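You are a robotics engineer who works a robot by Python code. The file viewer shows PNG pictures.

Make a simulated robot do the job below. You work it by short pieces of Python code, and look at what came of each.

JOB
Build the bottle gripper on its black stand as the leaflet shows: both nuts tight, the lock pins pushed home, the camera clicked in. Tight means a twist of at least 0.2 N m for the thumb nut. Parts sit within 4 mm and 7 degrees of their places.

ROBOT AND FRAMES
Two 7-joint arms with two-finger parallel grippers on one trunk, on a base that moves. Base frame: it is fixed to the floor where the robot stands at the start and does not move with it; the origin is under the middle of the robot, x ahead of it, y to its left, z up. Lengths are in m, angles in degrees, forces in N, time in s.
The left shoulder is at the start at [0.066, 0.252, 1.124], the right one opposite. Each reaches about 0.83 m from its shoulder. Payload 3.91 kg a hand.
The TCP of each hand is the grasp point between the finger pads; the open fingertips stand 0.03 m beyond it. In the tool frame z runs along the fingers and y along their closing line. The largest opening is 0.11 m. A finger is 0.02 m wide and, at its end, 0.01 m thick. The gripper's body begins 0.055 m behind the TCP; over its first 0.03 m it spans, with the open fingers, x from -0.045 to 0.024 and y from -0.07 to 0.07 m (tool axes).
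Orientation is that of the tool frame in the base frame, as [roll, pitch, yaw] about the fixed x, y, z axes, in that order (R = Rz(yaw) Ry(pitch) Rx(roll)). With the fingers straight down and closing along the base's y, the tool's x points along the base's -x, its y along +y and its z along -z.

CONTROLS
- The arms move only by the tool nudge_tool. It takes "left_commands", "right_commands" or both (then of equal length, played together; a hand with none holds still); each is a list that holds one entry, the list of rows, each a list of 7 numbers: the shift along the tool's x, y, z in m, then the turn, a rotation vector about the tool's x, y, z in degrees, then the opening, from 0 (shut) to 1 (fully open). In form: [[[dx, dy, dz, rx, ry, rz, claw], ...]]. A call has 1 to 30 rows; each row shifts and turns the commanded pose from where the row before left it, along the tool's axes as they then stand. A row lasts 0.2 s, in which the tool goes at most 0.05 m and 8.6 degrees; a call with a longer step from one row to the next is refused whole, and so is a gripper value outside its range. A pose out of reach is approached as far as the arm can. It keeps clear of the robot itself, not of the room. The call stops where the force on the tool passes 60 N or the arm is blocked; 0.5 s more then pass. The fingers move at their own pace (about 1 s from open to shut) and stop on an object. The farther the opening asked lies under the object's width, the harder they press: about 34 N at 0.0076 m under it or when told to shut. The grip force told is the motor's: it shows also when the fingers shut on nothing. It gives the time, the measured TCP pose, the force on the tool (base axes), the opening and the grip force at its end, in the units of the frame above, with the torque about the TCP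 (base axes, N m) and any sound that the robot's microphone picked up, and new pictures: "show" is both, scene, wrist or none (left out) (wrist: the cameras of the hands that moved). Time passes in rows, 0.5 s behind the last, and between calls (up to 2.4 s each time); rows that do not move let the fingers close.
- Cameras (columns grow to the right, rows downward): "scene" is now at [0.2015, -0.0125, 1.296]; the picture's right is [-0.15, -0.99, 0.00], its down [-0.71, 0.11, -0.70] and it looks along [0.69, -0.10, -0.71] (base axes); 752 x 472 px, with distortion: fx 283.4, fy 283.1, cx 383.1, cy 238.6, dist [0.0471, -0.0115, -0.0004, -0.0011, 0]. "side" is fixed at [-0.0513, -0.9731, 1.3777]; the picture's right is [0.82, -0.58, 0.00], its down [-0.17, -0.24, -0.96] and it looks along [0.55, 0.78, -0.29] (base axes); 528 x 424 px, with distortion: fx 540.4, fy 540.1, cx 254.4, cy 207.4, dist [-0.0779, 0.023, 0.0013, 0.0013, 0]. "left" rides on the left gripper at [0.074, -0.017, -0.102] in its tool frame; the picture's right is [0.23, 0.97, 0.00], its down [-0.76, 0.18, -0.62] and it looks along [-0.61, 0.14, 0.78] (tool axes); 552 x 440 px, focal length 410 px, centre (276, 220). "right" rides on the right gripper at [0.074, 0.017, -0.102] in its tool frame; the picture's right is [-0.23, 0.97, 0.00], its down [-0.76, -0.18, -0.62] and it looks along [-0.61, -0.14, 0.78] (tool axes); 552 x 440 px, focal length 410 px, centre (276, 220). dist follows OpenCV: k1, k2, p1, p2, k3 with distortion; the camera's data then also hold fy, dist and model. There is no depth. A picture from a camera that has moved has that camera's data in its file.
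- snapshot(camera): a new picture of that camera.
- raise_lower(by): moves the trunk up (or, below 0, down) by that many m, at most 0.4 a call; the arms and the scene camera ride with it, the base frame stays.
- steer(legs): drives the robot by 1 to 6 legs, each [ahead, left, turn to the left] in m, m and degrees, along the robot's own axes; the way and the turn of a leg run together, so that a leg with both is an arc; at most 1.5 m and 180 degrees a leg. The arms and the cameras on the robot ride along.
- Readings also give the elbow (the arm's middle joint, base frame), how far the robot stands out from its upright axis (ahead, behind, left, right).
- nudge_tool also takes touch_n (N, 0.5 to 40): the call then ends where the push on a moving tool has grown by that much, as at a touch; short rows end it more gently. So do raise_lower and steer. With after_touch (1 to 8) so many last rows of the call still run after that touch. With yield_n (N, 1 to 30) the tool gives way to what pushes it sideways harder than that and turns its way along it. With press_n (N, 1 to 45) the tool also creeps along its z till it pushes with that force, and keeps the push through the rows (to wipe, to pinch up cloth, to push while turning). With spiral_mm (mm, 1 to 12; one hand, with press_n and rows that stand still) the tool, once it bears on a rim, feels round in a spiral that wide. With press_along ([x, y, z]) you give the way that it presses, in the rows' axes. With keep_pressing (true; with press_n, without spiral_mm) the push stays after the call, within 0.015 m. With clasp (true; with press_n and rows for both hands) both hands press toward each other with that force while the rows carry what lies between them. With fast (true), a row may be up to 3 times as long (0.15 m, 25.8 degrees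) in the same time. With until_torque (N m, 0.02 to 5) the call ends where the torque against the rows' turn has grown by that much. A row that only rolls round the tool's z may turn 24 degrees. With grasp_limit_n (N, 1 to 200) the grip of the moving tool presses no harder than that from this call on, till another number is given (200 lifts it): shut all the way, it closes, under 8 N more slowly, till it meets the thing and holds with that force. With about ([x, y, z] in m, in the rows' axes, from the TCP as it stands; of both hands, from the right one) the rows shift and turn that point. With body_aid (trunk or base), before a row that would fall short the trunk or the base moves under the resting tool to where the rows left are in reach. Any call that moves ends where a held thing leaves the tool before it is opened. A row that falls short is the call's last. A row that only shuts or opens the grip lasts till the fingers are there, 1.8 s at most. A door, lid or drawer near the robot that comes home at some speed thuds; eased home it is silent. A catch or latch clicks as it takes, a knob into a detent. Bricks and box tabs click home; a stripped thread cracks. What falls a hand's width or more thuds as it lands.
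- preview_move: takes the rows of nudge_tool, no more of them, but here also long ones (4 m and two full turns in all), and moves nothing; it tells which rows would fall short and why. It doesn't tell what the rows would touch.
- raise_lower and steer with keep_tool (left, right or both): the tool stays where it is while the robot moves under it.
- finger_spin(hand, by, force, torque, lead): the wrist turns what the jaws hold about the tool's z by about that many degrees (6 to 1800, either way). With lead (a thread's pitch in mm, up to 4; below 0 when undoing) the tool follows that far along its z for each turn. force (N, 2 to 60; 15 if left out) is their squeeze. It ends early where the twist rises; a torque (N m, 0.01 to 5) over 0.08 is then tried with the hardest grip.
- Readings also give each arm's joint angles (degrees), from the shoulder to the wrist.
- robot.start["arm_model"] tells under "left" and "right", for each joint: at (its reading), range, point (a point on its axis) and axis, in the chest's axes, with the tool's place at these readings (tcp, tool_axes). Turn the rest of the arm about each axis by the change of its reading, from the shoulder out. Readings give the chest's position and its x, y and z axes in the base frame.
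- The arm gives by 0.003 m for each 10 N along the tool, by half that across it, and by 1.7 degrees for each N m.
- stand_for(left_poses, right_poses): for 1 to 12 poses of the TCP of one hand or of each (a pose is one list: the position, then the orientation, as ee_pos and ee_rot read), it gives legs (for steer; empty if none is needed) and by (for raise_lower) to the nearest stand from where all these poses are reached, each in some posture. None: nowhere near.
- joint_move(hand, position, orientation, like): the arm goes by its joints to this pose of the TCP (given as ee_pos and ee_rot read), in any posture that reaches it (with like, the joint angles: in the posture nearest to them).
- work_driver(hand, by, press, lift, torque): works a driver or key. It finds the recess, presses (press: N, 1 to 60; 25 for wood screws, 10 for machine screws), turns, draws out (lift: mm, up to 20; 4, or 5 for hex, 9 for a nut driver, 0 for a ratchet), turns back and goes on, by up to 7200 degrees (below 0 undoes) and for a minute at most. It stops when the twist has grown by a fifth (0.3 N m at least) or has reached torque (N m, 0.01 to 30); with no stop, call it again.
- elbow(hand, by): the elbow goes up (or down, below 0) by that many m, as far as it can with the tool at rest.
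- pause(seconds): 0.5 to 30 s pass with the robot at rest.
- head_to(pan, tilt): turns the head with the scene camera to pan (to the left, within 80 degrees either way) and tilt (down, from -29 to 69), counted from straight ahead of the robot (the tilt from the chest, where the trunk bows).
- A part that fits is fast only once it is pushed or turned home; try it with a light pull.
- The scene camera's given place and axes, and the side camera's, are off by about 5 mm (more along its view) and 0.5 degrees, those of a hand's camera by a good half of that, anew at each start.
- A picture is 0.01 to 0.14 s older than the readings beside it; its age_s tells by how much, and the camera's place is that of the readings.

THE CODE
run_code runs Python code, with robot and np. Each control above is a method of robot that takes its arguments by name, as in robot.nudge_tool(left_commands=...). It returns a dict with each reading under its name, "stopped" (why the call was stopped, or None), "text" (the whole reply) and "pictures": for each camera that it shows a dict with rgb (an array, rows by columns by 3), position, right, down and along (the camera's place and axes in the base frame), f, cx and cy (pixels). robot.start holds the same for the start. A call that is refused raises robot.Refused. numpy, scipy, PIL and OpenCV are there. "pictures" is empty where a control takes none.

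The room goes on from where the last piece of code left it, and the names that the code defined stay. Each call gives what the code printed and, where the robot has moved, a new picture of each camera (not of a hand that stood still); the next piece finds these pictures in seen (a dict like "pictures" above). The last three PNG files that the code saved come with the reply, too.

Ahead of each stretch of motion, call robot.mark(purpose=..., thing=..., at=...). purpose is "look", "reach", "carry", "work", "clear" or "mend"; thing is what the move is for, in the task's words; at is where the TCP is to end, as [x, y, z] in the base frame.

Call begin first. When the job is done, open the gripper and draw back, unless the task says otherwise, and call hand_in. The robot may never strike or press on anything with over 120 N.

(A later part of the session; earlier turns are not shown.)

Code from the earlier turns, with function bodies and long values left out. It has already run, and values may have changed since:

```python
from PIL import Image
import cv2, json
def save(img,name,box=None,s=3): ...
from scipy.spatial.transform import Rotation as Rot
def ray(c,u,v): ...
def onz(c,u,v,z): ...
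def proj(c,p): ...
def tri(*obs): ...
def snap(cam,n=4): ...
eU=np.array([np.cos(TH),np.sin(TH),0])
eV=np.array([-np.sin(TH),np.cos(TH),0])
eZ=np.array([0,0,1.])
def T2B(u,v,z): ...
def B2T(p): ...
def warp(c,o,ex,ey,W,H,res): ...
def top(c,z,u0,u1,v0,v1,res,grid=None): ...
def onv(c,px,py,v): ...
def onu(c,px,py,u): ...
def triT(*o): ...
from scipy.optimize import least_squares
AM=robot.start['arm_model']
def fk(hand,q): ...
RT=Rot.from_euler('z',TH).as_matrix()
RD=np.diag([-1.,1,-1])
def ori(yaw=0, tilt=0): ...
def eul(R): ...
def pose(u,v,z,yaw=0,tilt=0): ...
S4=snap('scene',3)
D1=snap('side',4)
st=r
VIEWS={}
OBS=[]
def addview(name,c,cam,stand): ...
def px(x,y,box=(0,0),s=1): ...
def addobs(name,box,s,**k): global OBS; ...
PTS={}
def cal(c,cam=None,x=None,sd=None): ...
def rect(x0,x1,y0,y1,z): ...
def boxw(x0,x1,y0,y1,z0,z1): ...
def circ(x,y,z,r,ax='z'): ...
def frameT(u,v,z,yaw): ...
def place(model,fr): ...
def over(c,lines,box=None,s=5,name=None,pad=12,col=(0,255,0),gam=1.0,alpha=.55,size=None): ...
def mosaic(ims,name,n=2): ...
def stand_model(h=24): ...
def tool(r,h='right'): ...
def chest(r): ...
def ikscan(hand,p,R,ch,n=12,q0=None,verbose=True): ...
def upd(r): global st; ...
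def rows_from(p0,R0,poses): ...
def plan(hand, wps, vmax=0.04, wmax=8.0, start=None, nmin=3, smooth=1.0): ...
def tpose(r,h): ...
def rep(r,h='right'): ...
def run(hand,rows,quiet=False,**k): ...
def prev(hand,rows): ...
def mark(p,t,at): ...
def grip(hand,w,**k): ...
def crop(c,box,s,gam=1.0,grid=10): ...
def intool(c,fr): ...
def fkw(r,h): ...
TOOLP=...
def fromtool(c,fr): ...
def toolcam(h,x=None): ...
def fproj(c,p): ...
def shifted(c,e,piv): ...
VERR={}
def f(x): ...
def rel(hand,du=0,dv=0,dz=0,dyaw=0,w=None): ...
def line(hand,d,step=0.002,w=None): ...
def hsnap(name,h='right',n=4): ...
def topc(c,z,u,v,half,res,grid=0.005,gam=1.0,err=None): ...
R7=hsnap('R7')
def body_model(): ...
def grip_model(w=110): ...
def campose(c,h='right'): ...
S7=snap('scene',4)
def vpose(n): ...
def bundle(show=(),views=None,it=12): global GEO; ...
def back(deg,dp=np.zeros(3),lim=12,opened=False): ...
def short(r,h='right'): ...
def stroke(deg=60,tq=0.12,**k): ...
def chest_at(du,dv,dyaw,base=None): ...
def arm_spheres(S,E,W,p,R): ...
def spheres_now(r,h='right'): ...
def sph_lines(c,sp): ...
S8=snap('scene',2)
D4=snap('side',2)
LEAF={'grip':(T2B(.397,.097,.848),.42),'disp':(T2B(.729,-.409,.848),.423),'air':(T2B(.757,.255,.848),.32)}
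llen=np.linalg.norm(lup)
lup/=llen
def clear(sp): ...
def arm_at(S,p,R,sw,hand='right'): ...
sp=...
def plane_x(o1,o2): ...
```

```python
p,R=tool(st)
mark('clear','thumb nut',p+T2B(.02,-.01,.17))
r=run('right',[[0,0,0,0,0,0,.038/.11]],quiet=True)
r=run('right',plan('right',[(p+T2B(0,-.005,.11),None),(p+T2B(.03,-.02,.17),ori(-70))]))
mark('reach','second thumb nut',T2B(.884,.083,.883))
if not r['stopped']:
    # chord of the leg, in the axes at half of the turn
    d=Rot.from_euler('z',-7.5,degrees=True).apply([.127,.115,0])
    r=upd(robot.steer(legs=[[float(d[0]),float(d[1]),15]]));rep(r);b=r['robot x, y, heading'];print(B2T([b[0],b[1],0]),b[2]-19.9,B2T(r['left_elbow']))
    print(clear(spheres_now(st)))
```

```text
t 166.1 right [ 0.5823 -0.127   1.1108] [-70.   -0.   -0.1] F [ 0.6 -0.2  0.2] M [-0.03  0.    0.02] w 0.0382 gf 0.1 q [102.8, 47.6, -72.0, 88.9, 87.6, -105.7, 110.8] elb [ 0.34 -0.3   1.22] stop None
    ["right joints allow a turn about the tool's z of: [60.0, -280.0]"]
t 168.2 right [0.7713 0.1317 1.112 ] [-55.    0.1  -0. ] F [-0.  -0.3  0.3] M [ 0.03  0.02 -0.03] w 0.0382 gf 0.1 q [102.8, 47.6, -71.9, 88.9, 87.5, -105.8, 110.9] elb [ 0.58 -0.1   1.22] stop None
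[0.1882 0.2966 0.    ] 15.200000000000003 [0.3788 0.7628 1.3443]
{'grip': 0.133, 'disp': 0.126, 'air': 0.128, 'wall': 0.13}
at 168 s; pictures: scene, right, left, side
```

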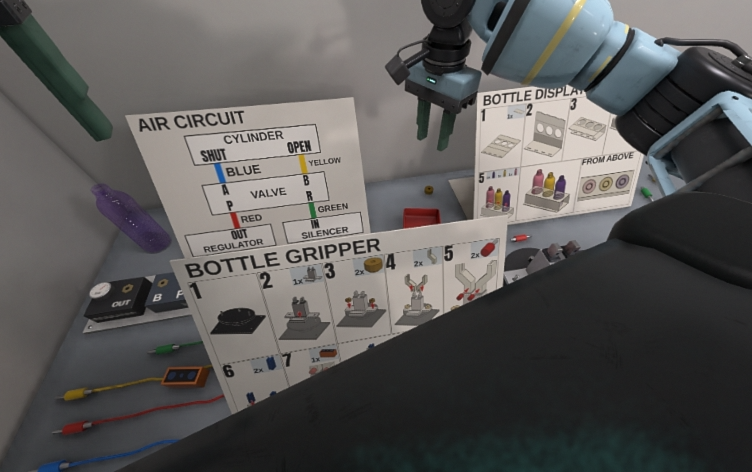

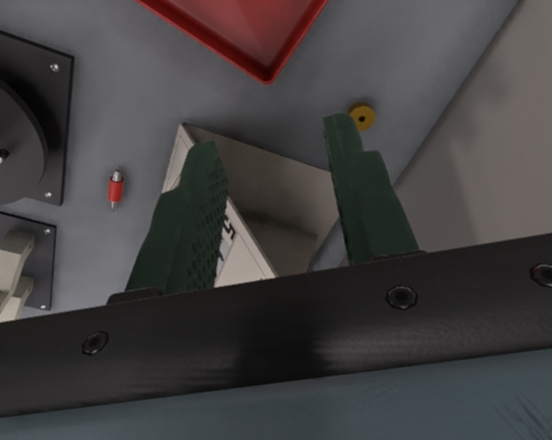

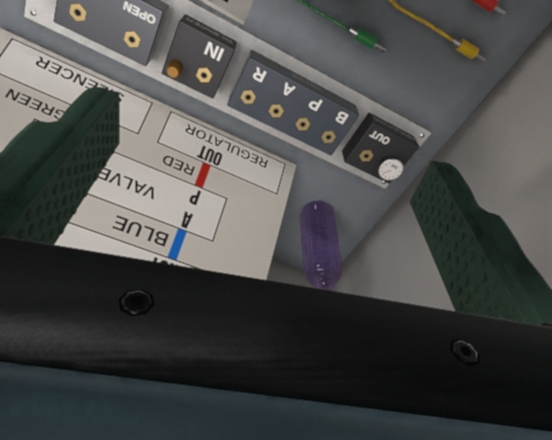

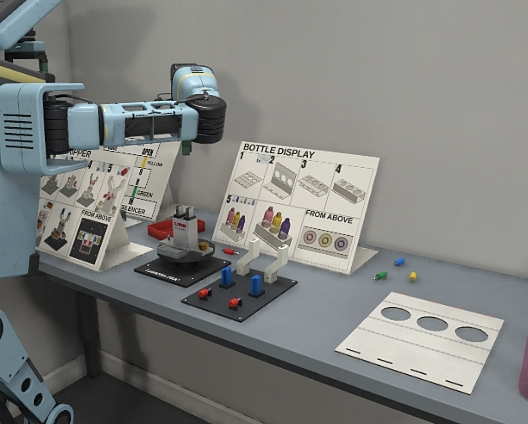

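```python
R18=hsnap('R18');S9=snap('scene',4);addview('S9',S9,'scene',1)
def darkc(c,u,v,rad=4):
    g=np.asarray(c['rgb'],float).sum(2);ys,xs=np.mgrid[int(v)-rad:int(v)+rad+1,int(u)-rad:int(u)+rad+1];a=g[ys,xs];w=np.clip((a.min()+np.percentile(a,75))/2-a,0,None);return (xs*w).sum()/w.sum(),(ys*w).sum()/w.sum()
addobs('R18',(0,0),1,n2=darkc(R18,362,119),sBL=(74.5,57),sBR=(63,205))
addobs('S9',(0,0),1,n2=(428.3,187.5),gTR=(506.5,215.5))
bundle(('n2','dTL','gTR'),views=('R18','S9'))
n2=B2T(PTS['n2'])
Image.fromarray(topc(R18,n2[2],n2[0],n2[1],.02,.00006,err='R18',gam=.7)).save('a.png')
r=upd(robot.elbow(hand='right',by=0.10));rep(r)
rows=plan('right',[(T2B(n2[0]-.012,n2[1]+.03,1.07),ori(-20),.04),(T2B(n2[0]-.005,n2[1]+.022,.97),ori(-20))])
prev('right',rows)
```

```text
right [ 0.5  1.4 -2.2] [-0.23  0.34 -0.1 ]
dTL [0.8769 0.0132 1.1132]
gTR [0.5452 0.0961 1.1151]
n2 [0.8774 0.0819 0.865 ]
R18 rms 0.12 [-0.9  0.9 -0.2] [ 0.07  0.1  -0.01] {} [0.7704 0.1326 1.1118]
S9 rms 0.60 [0.7 0.  0.3] [-0.04  0.06  0.01] {} 
t 169.8 right [0.772  0.1324 1.1115] [-55.1   0.1  -0. ] F [ 0.2 -0.2  0.2] M [-0.   -0.03 -0.03] w 0.0382 gf 0.0 q [130.2, 46.8, -112.7, 89.0, 106.4, -86.0, 108.5] elb [ 0.56 -0.1   1.31] stop None
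9 every row is in reach
at 170 s; pictures: scene, side, a.png
```

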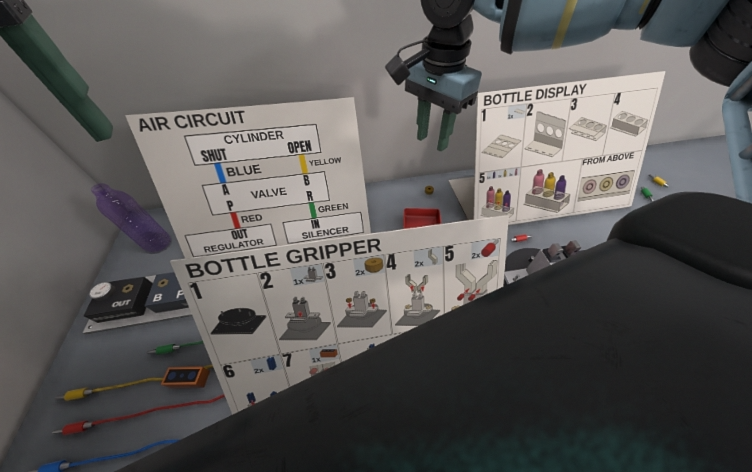

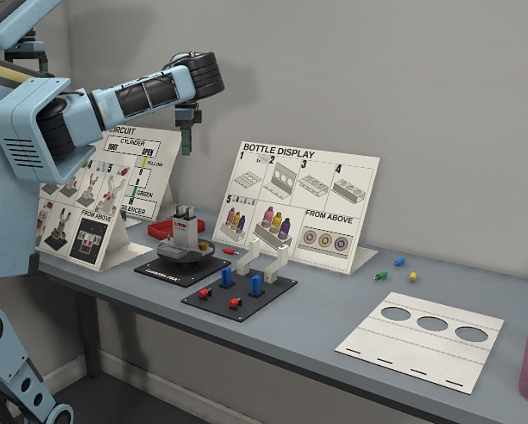

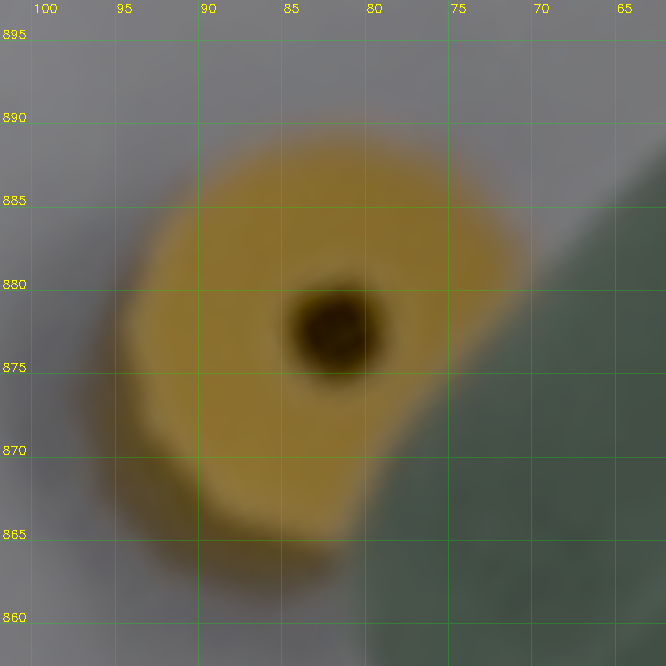

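```python
r=run('right',plan('right',[(T2B(n2[0]-.012,n2[1]+.035,1.07),ori(-18),.04),(T2B(n2[0]-.003,n2[1]+.014,.935),ori(-18))],vmax=.03))
print(clear(spheres_now(st)))
R19=hsnap('R19');S10=snap('scene',2);S10['cam']='scene';D5=snap('side',2);D5['cam']='side'
uv=proj(cal(R19),PTS['n2'])[0];addobs('R19',(0,0),1,n2=darkc(R19,*uv,rad=12));print(uv,OBS[-1])
bundle(('n2','n1'),views=('R18','R19'));n2=B2T(PTS['n2'])
mosaic([topc(R19,n2[2],n2[0],n2[1],.02,.00007,err='R19',gam=.7),crop(S10,(370,30,570,220),3),crop(D5,(130,70,330,260),3)],'a.png',3)
```

```text
t 172.7 right [0.8723 0.0962 0.9355] [-18.   -0.1  -0.1] F [0.6 0.3 0.1] M [ 0.02 -0.02 -0.01] w 0.0382 gf 0.0 q [106.0, 35.4, -112.1, 53.4, 103.6, -72.5, 49.0] elb [ 0.61 -0.03  1.21] stop None
    ["right joints allow a turn about the tool's z of: [120.0, -220.0]"]
{'grip': 0.09, 'disp': 0.025, 'air': 0.094, 'wall': 0.04}
[253.0157 131.7065] ('R19', 'n2', (np.float64(250.4647780639297), np.float64(132.87289804575065)))
right [ 0.5  1.4 -2.2] [-0.24  0.33 -0.09]
n1 [ 0.5447 -0.3673  0.8644]
n2 [0.8771 0.0816 0.8654]
R18 rms 0.08 [-0.9  0.7 -0.2] [ 0.06  0.09 -0.02] {} [0.7704 0.1324 1.1118]
R19 rms 0.05 [ 0.1  0.8 -0.2] [ 0.02 -0.    0.  ] {} [0.8724 0.097  0.9353]
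at 173 s; pictures: scene, right, side, a.png
```

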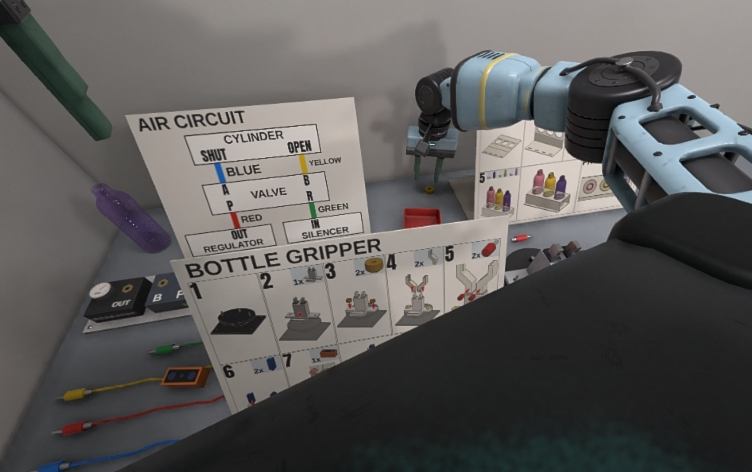

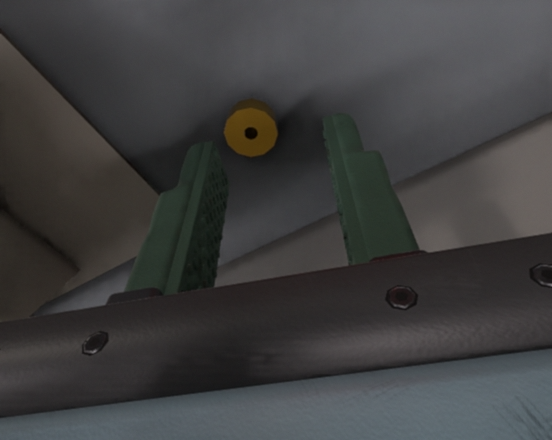

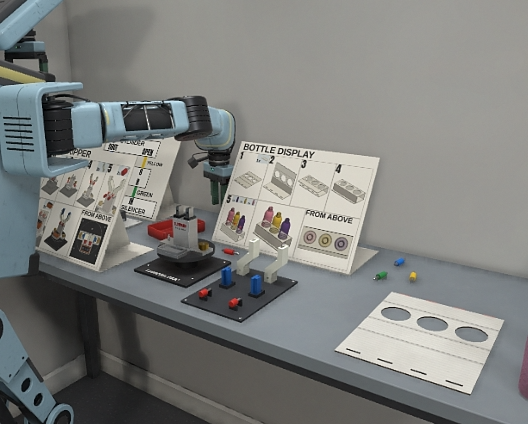

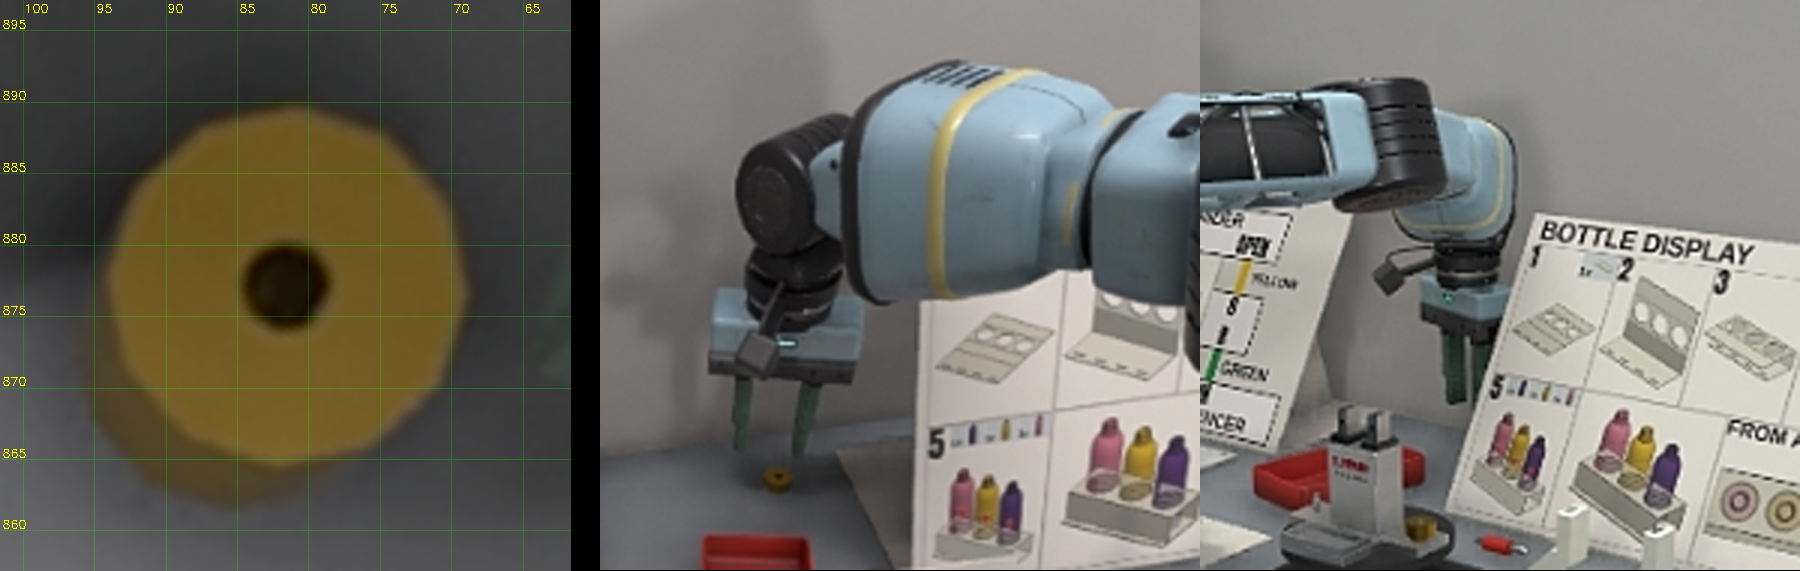

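```python
p,R=tool(st);W=p-.19*R[:,2];E=np.array(st['right_elbow']);ax=np.cross(eZ,W-E);ax/=np.linalg.norm(ax)
o,d=ray(cal(S10),*px(770-600,197,(370,30),3));t=np.linalg.lstsq(np.array([d,-ax]).T,W-o,rcond=None)[0];print('half length',t[1],B2T(ax))
cp,cR=chest(st);S=cp+cR@[.02,-.252,0]
for sw in(55,65,75): print(clear(arm_at(S,T2B(.8771,.0826,.884),ori(-18),sw)))
```

```text
half length 0.03024354836853127 [-0.4258  0.9048  0.    ]
{'grip': 0.073, 'disp': 0.015, 'air': 0.115, 'wall': 0.035}
{'grip': 0.071, 'disp': 0.013, 'air': 0.115, 'wall': 0.035}
{'grip': 0.067, 'disp': 0.011, 'air': 0.115, 'wall': 0.035}
at 173 s; pictures: none, as the robot has not moved
```

```python
d=B2T(T2B(.8771,.0816,.8845)-vpose('R19')[0])
r=run('right',plan('right',[rel('right',d[0],d[1],d[2]+.018),rel('right',*d)],vmax=.015))
R20=hsnap('R20')
if not r['stopped'] and np.linalg.norm(r['right_ft_force'])<3:
    r=grip('right',0.0,grasp_limit_n=25);R21=hsnap('R21')
    mosaic([crop(R20,(160,80,400,280),2.4,.7),crop(R21,(160,80,400,280),2.4,.7),crop(R7,(160,80,400,280),2.4,.7)],'a.png',3)
    print(darkc(R21,273,169,14),darkc(R7,273,169,14))
```

```text
t 174.2 right [0.8784 0.0815 0.8841] [-18.1  -0.   -0.1] F [-0.2 -0.2  0.6] M [0.02 0.   0.  ] w 0.0382 gf 0.1 q [99.3, 33.5, -110.4, 45.9, 103.2, -69.1, 44.1] elb [ 0.61 -0.02  1.18] stop None
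    ["right joints allow a turn about the tool's z of: [130.0, -210.0]"]
t 175.5 right [0.8784 0.0817 0.8841] [-18.   -0.   -0.1] F [-0.  -0.3  0.4] M [-0.02  0.03  0.02] w 0.0226 gf 17.9 q [99.3, 33.5, -110.4, 45.9, 103.2, -69.0, 44.1] elb [ 0.61 -0.02  1.18] stop None
    ['left_mean force: [-0.22, 0.07, 0.13]', 'right_mean force: [-0.1, -0.2, -0.01]', "right joints allow a turn about the tool's z of: [130.0, -210.0]"]
(np.float64(273.0891897272546), np.float64(167.43493264317473)) (np.float64(273.2110375621793), np.float64(168.88978105048764))
at 176 s; pictures: scene, right, side, a.png
```

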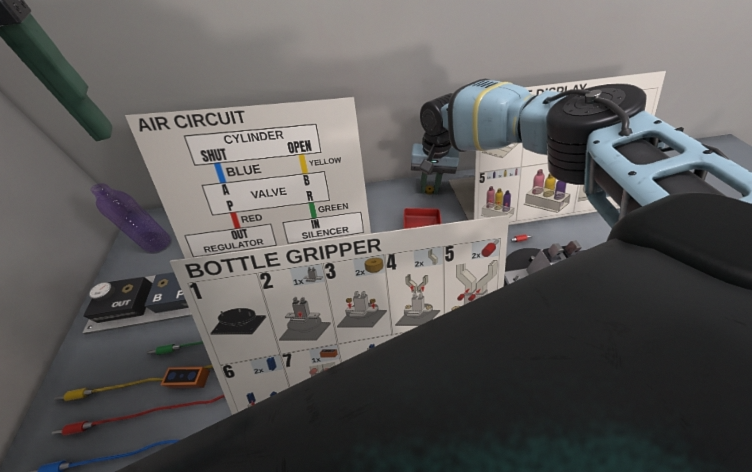

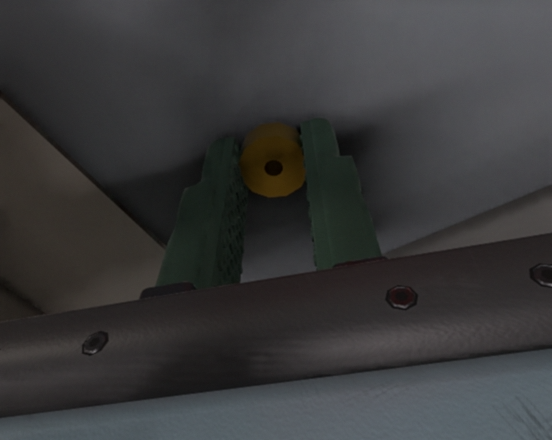

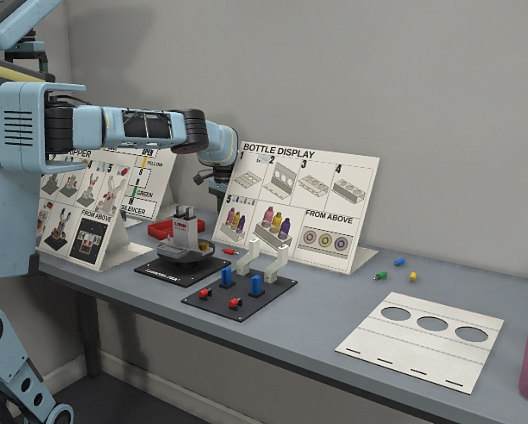

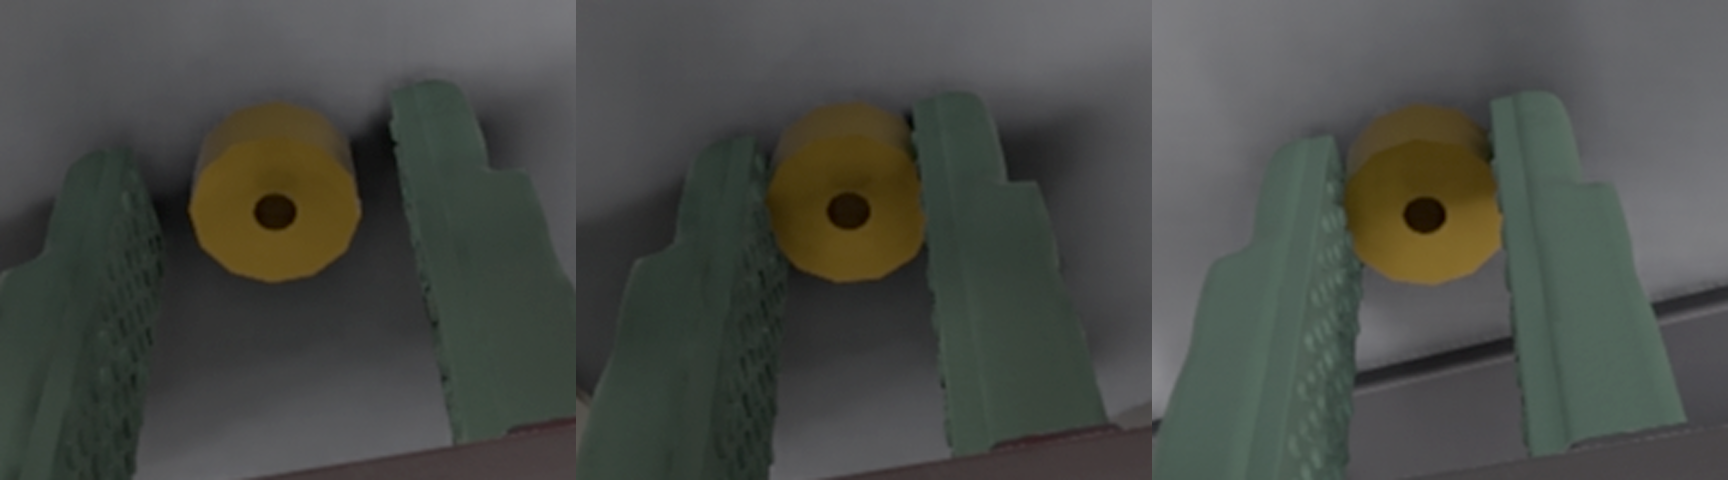

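```python
def walk(hand,rows):
    p,R=tool(st,hand);o=[]
    for x in rows: p=p+R@np.array(x[:3]);R=R@Rot.from_rotvec(np.radians(x[3:6])).as_matrix();o.append((p,R))
    return o
def check(hand,rows,sws=(55,75,95)):
    cp,cR=chest(st);S=cp+cR@np.array(AM[hand]['point'][1]);m={}
    for p,R in walk(hand,rows):
        for sw in sws:
            sp=arm_at(S,p,R,sw,hand)
            if sp:
                for k,v in clear(sp).items(): m[k]=min(m.get(k,9),v)
    return m
mark('carry','second thumb nut',T2B(.5511,.0061,.946))
rows=plan('right',[(T2B(.865,.10,.97),None),(T2B(.76,.09,1.04),ori(10)),(T2B(.655,.02,1.04),ori(80)),(T2B(.565,.0061,1.02),ori(118)),(T2B(.5511,.0061,.968),ori(120.8))])
m=check('right',rows);print(m);t=robot.preview_move(right_commands=[rows])['text'];print(len(rows),t)
if t.startswith('every') and min(m.values())>.005:
    r=run('right',rows);R22=hsnap('R22')
    def marks(c,names,name,box=(90,0,480,290),s=3.5,gam=.7,extra=[]):
        cc=cal(c);im=over(c,extra or [np.array([PTS[names[0]]]*2)],box=box,s=s,gam=gam)
        for n in names:
            q=((proj(cc,PTS[n])[0]-box[:2]+.5)*s-.5).round()
            if np.abs(q).max()<3000: q=tuple(int(a) for a in q);cv2.circle(im,q,3,(255,0,255),-1);cv2.putText(im,n,(q[0]+5,q[1]-5),0,.45,(255,255,0),1)
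        if name: Image.fromarray(im).save(name)
        return im
    def body_model():
        m=[rect(-19.5,19.5,-70,70,8),circ(0,56,24.4,2.4),circ(0,-56,24.4,2.4),rect(-65,-36,-29.7,29.7,11)]
        m+=[rect(-16,16,-26,26,77.5)]
        for y in(-16,16): m+=boxw(-12.8,12.8,y-9.5,y+9.5,77.5,83)+[rect(-6.6,6.6,y-3.6,y+3.6,105.6)]
        return m
    BODY=frameT(.5525,-.050,.899,0.87);L=place(body_model(),BODY)
    marks(R22,['jLfi','jLfo','phL','piBL','sBL','sFL','gFoot','jRfi','jRbi'],'a.png',box=(0,0,552,300),s=2.8,extra=L);
```

```text
{'grip': 0.042, 'disp': 0.014, 'air': 0.091, 'wall': 0.036}
23 every row is in reach
t 180.5 right [0.5528 0.0063 0.9682] [120.6   0.3   0.1] F [-1.  -0.5 -0.7] M [ 0.03  0.04 -0.01] w 0.0226 gf 18.3 q [115.2, 90.4, -114.3, 138.9, 79.0, -80.3, -56.2] elb [ 0.39 -0.25  1.21] stop None
    ["right joints allow a turn about the tool's z of: [220.0, -110.0]"]
Traceback (most recent call last):
  File "code56", line 32, in <module>
    marks(R22,['jLfi','jLfo','phL','piBL','sBL','sFL','gFoot','jRfi','jRbi'],'a.png',box=(0,0,552,300),s=2.8,extra=L);
    ~~~~~^^^^^^^^^^^^^^^^^^^^^^^^^^^^^^^^^^^^^^^^^^^^^^^^^^^^^^^^^^^^^^^^^^^^^^^^^^^^^^^^^^^^^^^^^^^^^^^^^^^^^^^^^^^^
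  File "code56", line 22, in marks
    q=((proj(cc,PTS[n])[0]-box[:2]+.5)*s-.5).round()
                ~~~^^^
KeyError: 'jLfi'
at 181 s; pictures: scene, right, side
```

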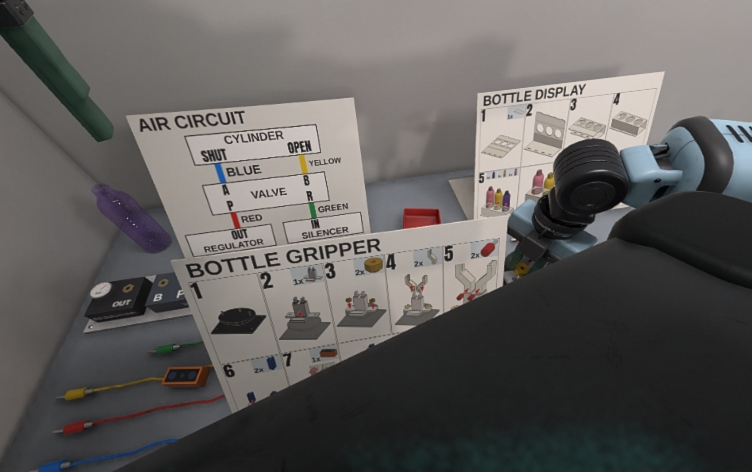

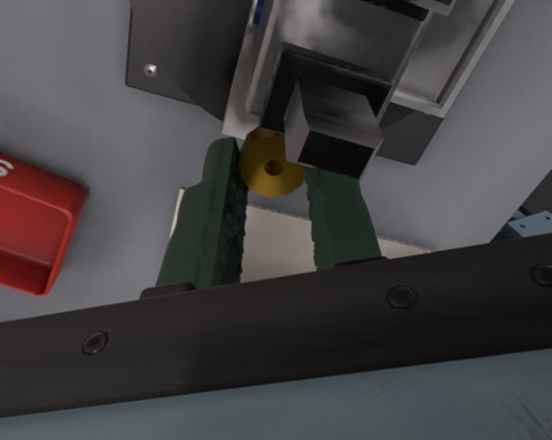

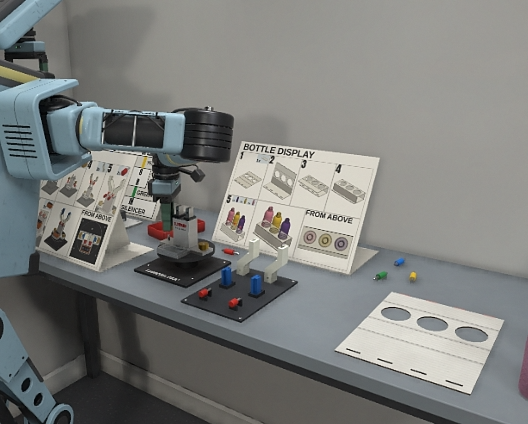

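```python
marks(R22,['sBL','sFL','gFoot'],'a.png',box=(110,0,530,220),s=4,extra=L);
```

```text
at 181 s; pictures: a.png
```

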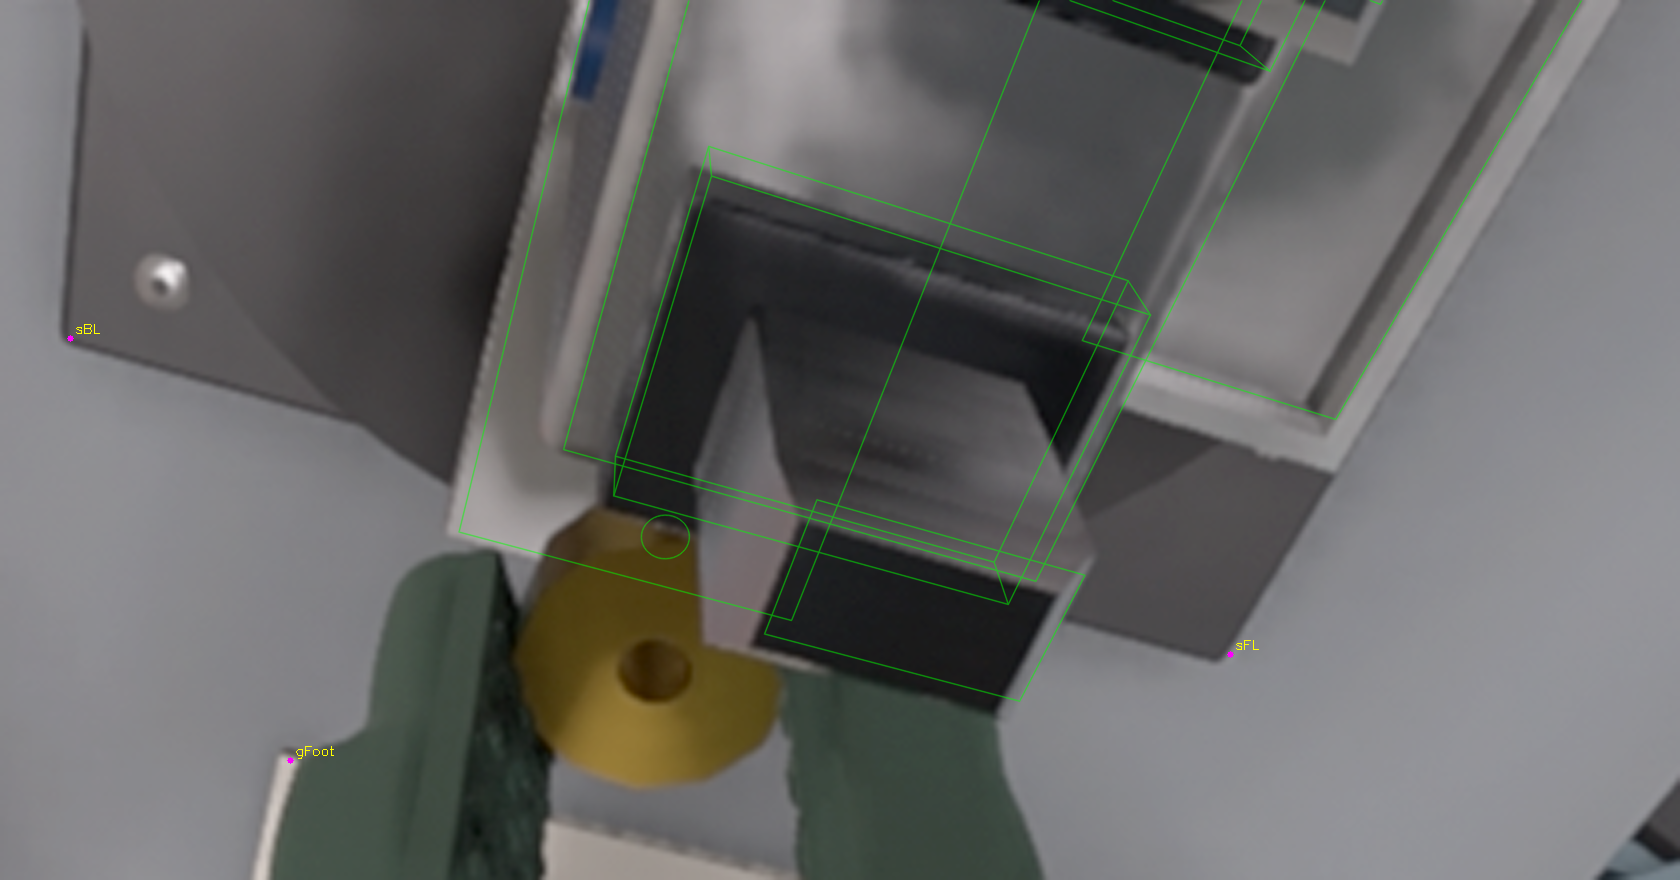

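```python
def locate(n,pairs,box,s,sp=.0012):
    c=cal(VIEWS[n]);X=np.array([p for p,_ in pairs]);uv=np.array([px(*q,box,s) for _,q in pairs]);piv=TOOLP[n][0]
    f=lambda e:np.concatenate([((fproj(shifted(c,e,piv),X)-uv)/.7).ravel(),e[:3]/sp,e[3:]/np.radians(.13)])
    e=least_squares(f,np.zeros(6),x_scale=.001).x;VERR[n]=e
    p,R=vpose(n);a=Rot.from_matrix(RT.T@R@RD).as_euler('ZYX',degrees=True)
    print(n,'true',B2T(p).round(4),(a*[1,-1,1]).round(2),'err',(B2T(e[:3])*1000).round(1),'res',np.linalg.norm(fproj(shifted(c,e,piv),X)-uv,axis=1).round(1));return p,R
def bp(x,y,z): return BODY[0]+BODY[1]@np.array([x,y,z])/1000
pairs=[(bp(6.6,12.4,105.6),(803,520)),(bp(-6.6,12.4,105.6),(1058,596)),(bp(-6.6,19.6,105.6),(995,716)),(bp(6.6,19.6,105.6),(750,646)),(bp(12.8,6.5,77.5),(692,165)),(bp(-12.8,6.5,83),(1128,338)),(bp(12.8,25.5,83),(600,507)),(bp(19.5,70,8),(446,533)),(PTS['sBL'],(66,342)),(PTS['sFL'],(1222,660))]
p,R=locate('R22',pairs,(110,0),4)
addobs('R22',(110,0),4,jLfi=(1128,338),sBL=(66,342),sFL=(1222,660),tLbi=(803,520),tLfi=(1058,596),tLfo=(995,716),tLbo=(750,646),jLbi0=(692,165),jLbo=(600,507),piFL=(1326,435),scBL=(162,281))
d=B2T(PTS['stL']-p);print(d)
rows=line('right',T2B(d[0],d[1],-.009),.003)+line('right',-0.02*eZ,.0012)
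r=run('right',rows,touch_n=4)
R23=hsnap('R23');marks(R23,['sBL','sFL','gFoot'],'a.png',box=(110,0,530,290),s=3,extra=L);
```

```text
R22 true [0.5523 0.0049 0.969 ] [120.78   0.41   0.12] err [-0.5 -1.5  0.8] res [1.4 1.  0.6 1.3 0.7 1.1 0.6 1.6 0.  0.8]
[-0.001   0.0011 -0.0452]
t 182.4 right [0.55   0.0065 0.9588] [120.5   0.3   0.1] F [-0.4  0.3 -0.8] M [ 0.02 -0.01  0.01] w 0.0226 gf 18.4 q [113.6, 89.7, -115.1, 138.7, 77.3, -78.7, -55.3] elb [ 0.4  -0.25  1.22] stop stopped in row 7 (right hand): the force on the tool changed by as much as was asked; the commanded pose now lies on the row's line, as far along as the tool got
    ["right joints allow a turn about the tool's z of: [220.0, -110.0]", "stopped in row 7 (right hand): the force on the tool changed by as much as was asked; the commanded pose now lies on the row's line, as far along as the tool got"]
at 182 s; pictures: scene, right, side, a.png
```

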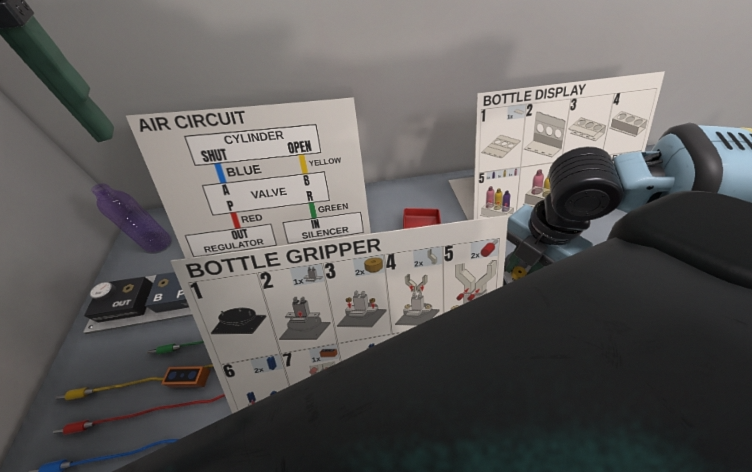

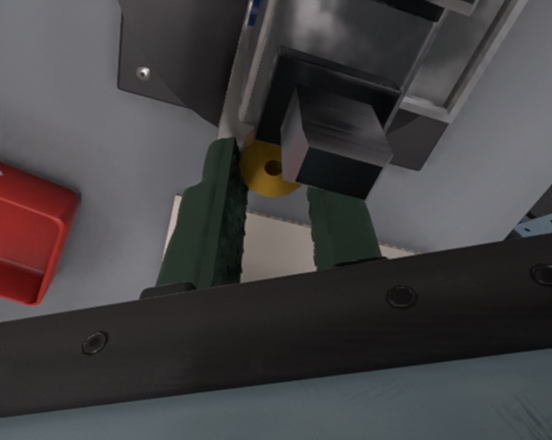

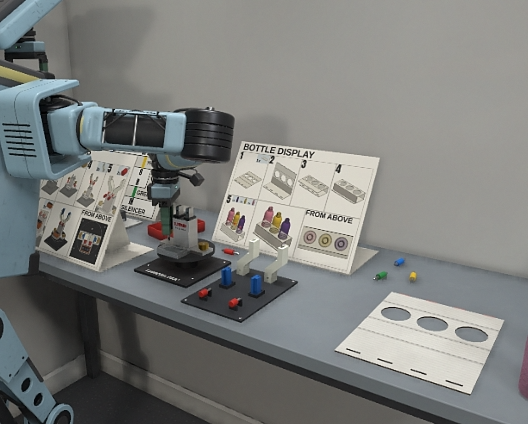

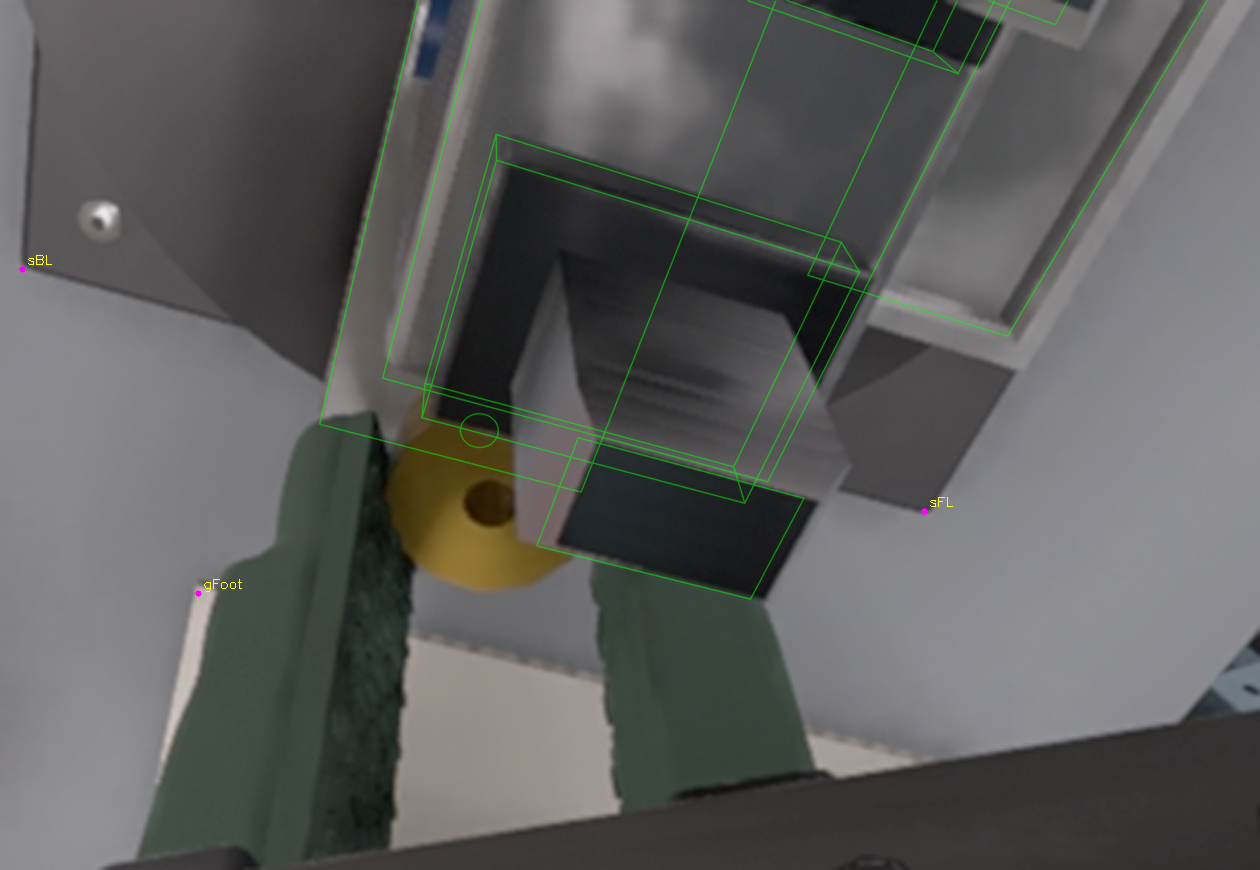

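```python
pairs=[(bp(6.6,12.4,105.6),(597,436)),(bp(-6.6,12.4,105.6),(819,501)),(bp(-6.6,19.6,105.6),(763,600)),(bp(6.6,19.6,105.6),(555,543)),(bp(12.8,6.5,77.5),(509,138)),(bp(-12.8,6.5,83),(872,276)),(bp(12.8,25.5,83),(436,417)),(PTS['sBL'],(25,265)),(PTS['sFL'],(925,511))]
p,R=locate('R23',pairs,(110,0),3)
addobs('R23',(110,0),3,jLfi=(872,276),sBL=(25,265),sFL=(925,511),tLbi=(597,436),tLfi=(819,501),tLfo=(763,600),tLbo=(555,543),jLbi0=(509,138),jLbo=(436,417),scBL=(100,219))
bundle(('stL','stR','jLfi','tLbi','tLfi','tLfo','tLbo','jRfi','tRbi','tRfi'),views=('R22','R23','R5'))
tc=toolcam('right');uv=darkc(R22,273,168,13);print(uv)
for z in(18,19,20,21):
    o,d=ray(tc,*px(655,670,(110,0),4));q=o+d*(z/1000-o[2])/d[2];p,R=vpose('R23');print(z,q*1000,B2T(p+R@(q+[0,0,.014])))
```

```text
R23 true [0.5509 0.0065 0.9594] [120.7    0.39   0.14] err [ 0.9 -0.   0.6] res [0.9 0.7 0.7 0.9 0.8 0.7 0.3 0.9 0.2]
right [ 0.5  1.4 -2.1] [-0.2   0.35 -0.1 ]
jLfi [ 0.5395 -0.043   0.9825]
jRfi [ 0.5401 -0.057   0.9822]
stL [0.5513 0.006  0.9236]
stR [ 0.5528 -0.1062  0.9235]
tLbi [ 0.5578 -0.0356  1.0017]
tLbo [ 0.5589 -0.031   1.0063]
tLfi [ 0.5461 -0.0376  1.0059]
tLfo [ 0.5464 -0.031   1.0064]
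tRbi [ 0.5595 -0.0626  1.0048]
tRfi [ 0.5463 -0.0627  1.0046]
R5 rms 2.67 [ 0.3 -0.5  0.2] [-0.11 -0.01  0.  ] {'jRbi0': [0.3, -11.9]} [ 0.5511 -0.0496  0.965 ]
R22 rms 0.25 [-0.7 -0.8  0.1] [-0.02 -0.04 -0.  ] {} [0.552  0.0056 0.9683]
R23 rms 0.22 [0.6 0.7 0.1] [-0.02  0.03  0.1 ] {} [0.5506 0.0072 0.9589]
(np.float64(272.9079742380984), np.float64(167.11101520483368))
18 [ 1.0758  0.3318 18.    ] [0.5507 0.0062 0.9268]
19 [ 0.48    0.1918 19.    ] [0.5505 0.0068 0.9258]
20 [-0.1158  0.0517 20.    ] [0.5504 0.0073 0.9249]
21 [-0.7116 -0.0884 21.    ] [0.5502 0.0079 0.9239]
at 182 s; pictures: none, as the robot has not moved
```

```python
rows=line('right',T2B(.0007,-.0007,0),.003)+line('right',-0.02*eZ,.001)
r=run('right',rows,touch_n=5)
R24=hsnap('R24');marks(R24,['sBL','sFL','gFoot'],'a.png',box=(110,0,530,290),s=3,extra=L);
```

```text
t 183.9 right [0.5515 0.0065 0.9587] [120.5   0.3   0.1] F [-0.  -0.6 -0.1] M [0.02 0.02 0.03] w 0.0226 gf 18.2 q [113.5, 89.8, -114.9, 138.5, 77.3, -78.7, -55.6] elb [ 0.4  -0.26  1.22] stop stopped in row 5 (right hand): the force on the tool changed by as much as was asked; the commanded pose now lies on the row's line, as far along as the tool got
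    ["right joints allow a turn about the tool's z of: [220.0, -110.0]", "stopped in row 5 (right hand): the force on the tool changed by as much as was asked; the commanded pose now lies on the row's line, as far along as the tool got"]
at 184 s; pictures: scene, side, a.png
```

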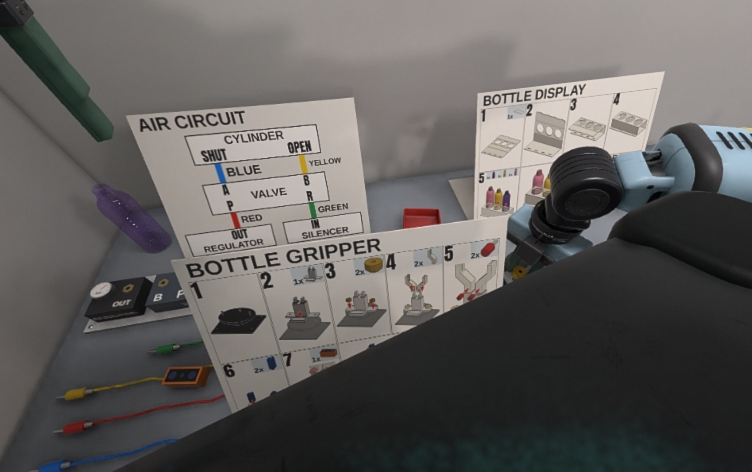

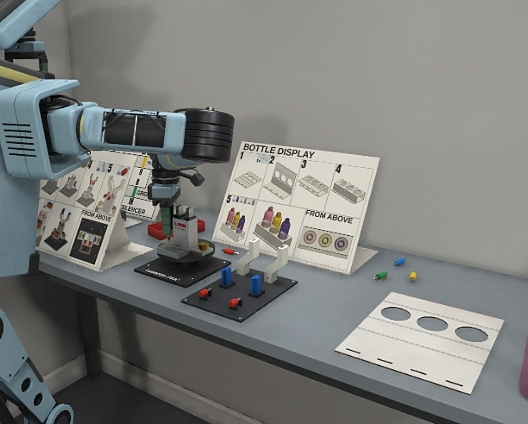

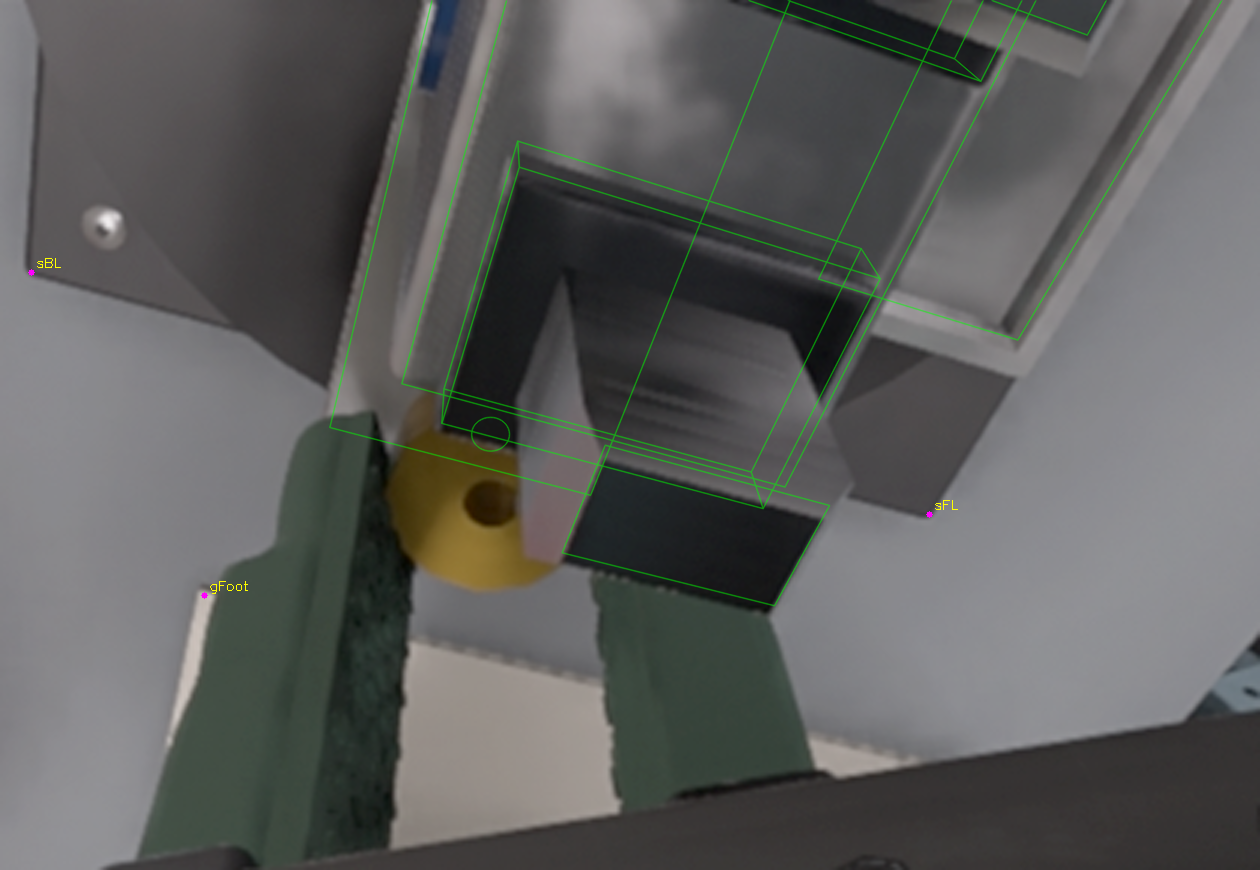

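```python
r=run('right',[[0,0,0,0,0,0,0]]*3,press_n=6,spiral_mm=2.5)
R25=hsnap('R25');marks(R25,['sBL','sFL','gFoot'],'a.png',box=(110,0,530,290),s=3,extra=L);
```

```text
t 188.7 right [0.5521 0.0044 0.9453] [120.7   0.1  -0.1] F [-0.4  0.1 -0.2] M [-0.02 -0.    0.03] w 0.0226 gf 18.1 q [111.3, 89.5, -115.3, 137.8, 75.3, -76.6, -55.6] elb [ 0.4  -0.26  1.21] stop stopped in row 3 (right hand): it sank and bears again, or is held from two sides; the commanded pose is now the measured one
    ['left_mean force: [0.08, 0.01, -0.09]', 'right_mean force: [-0.37, -0.36, 3.81]', "right joints allow a turn about the tool's z of: [220.0, -110.0]", 'the right tool went since the first touch: [0.001, -0.0012, -0.012]', 'stopped in row 3 (right hand): it sank and bears again, or is held from two sides; the commanded pose is now the measured one']
at 189 s; pictures: scene, right, side, a.png
```

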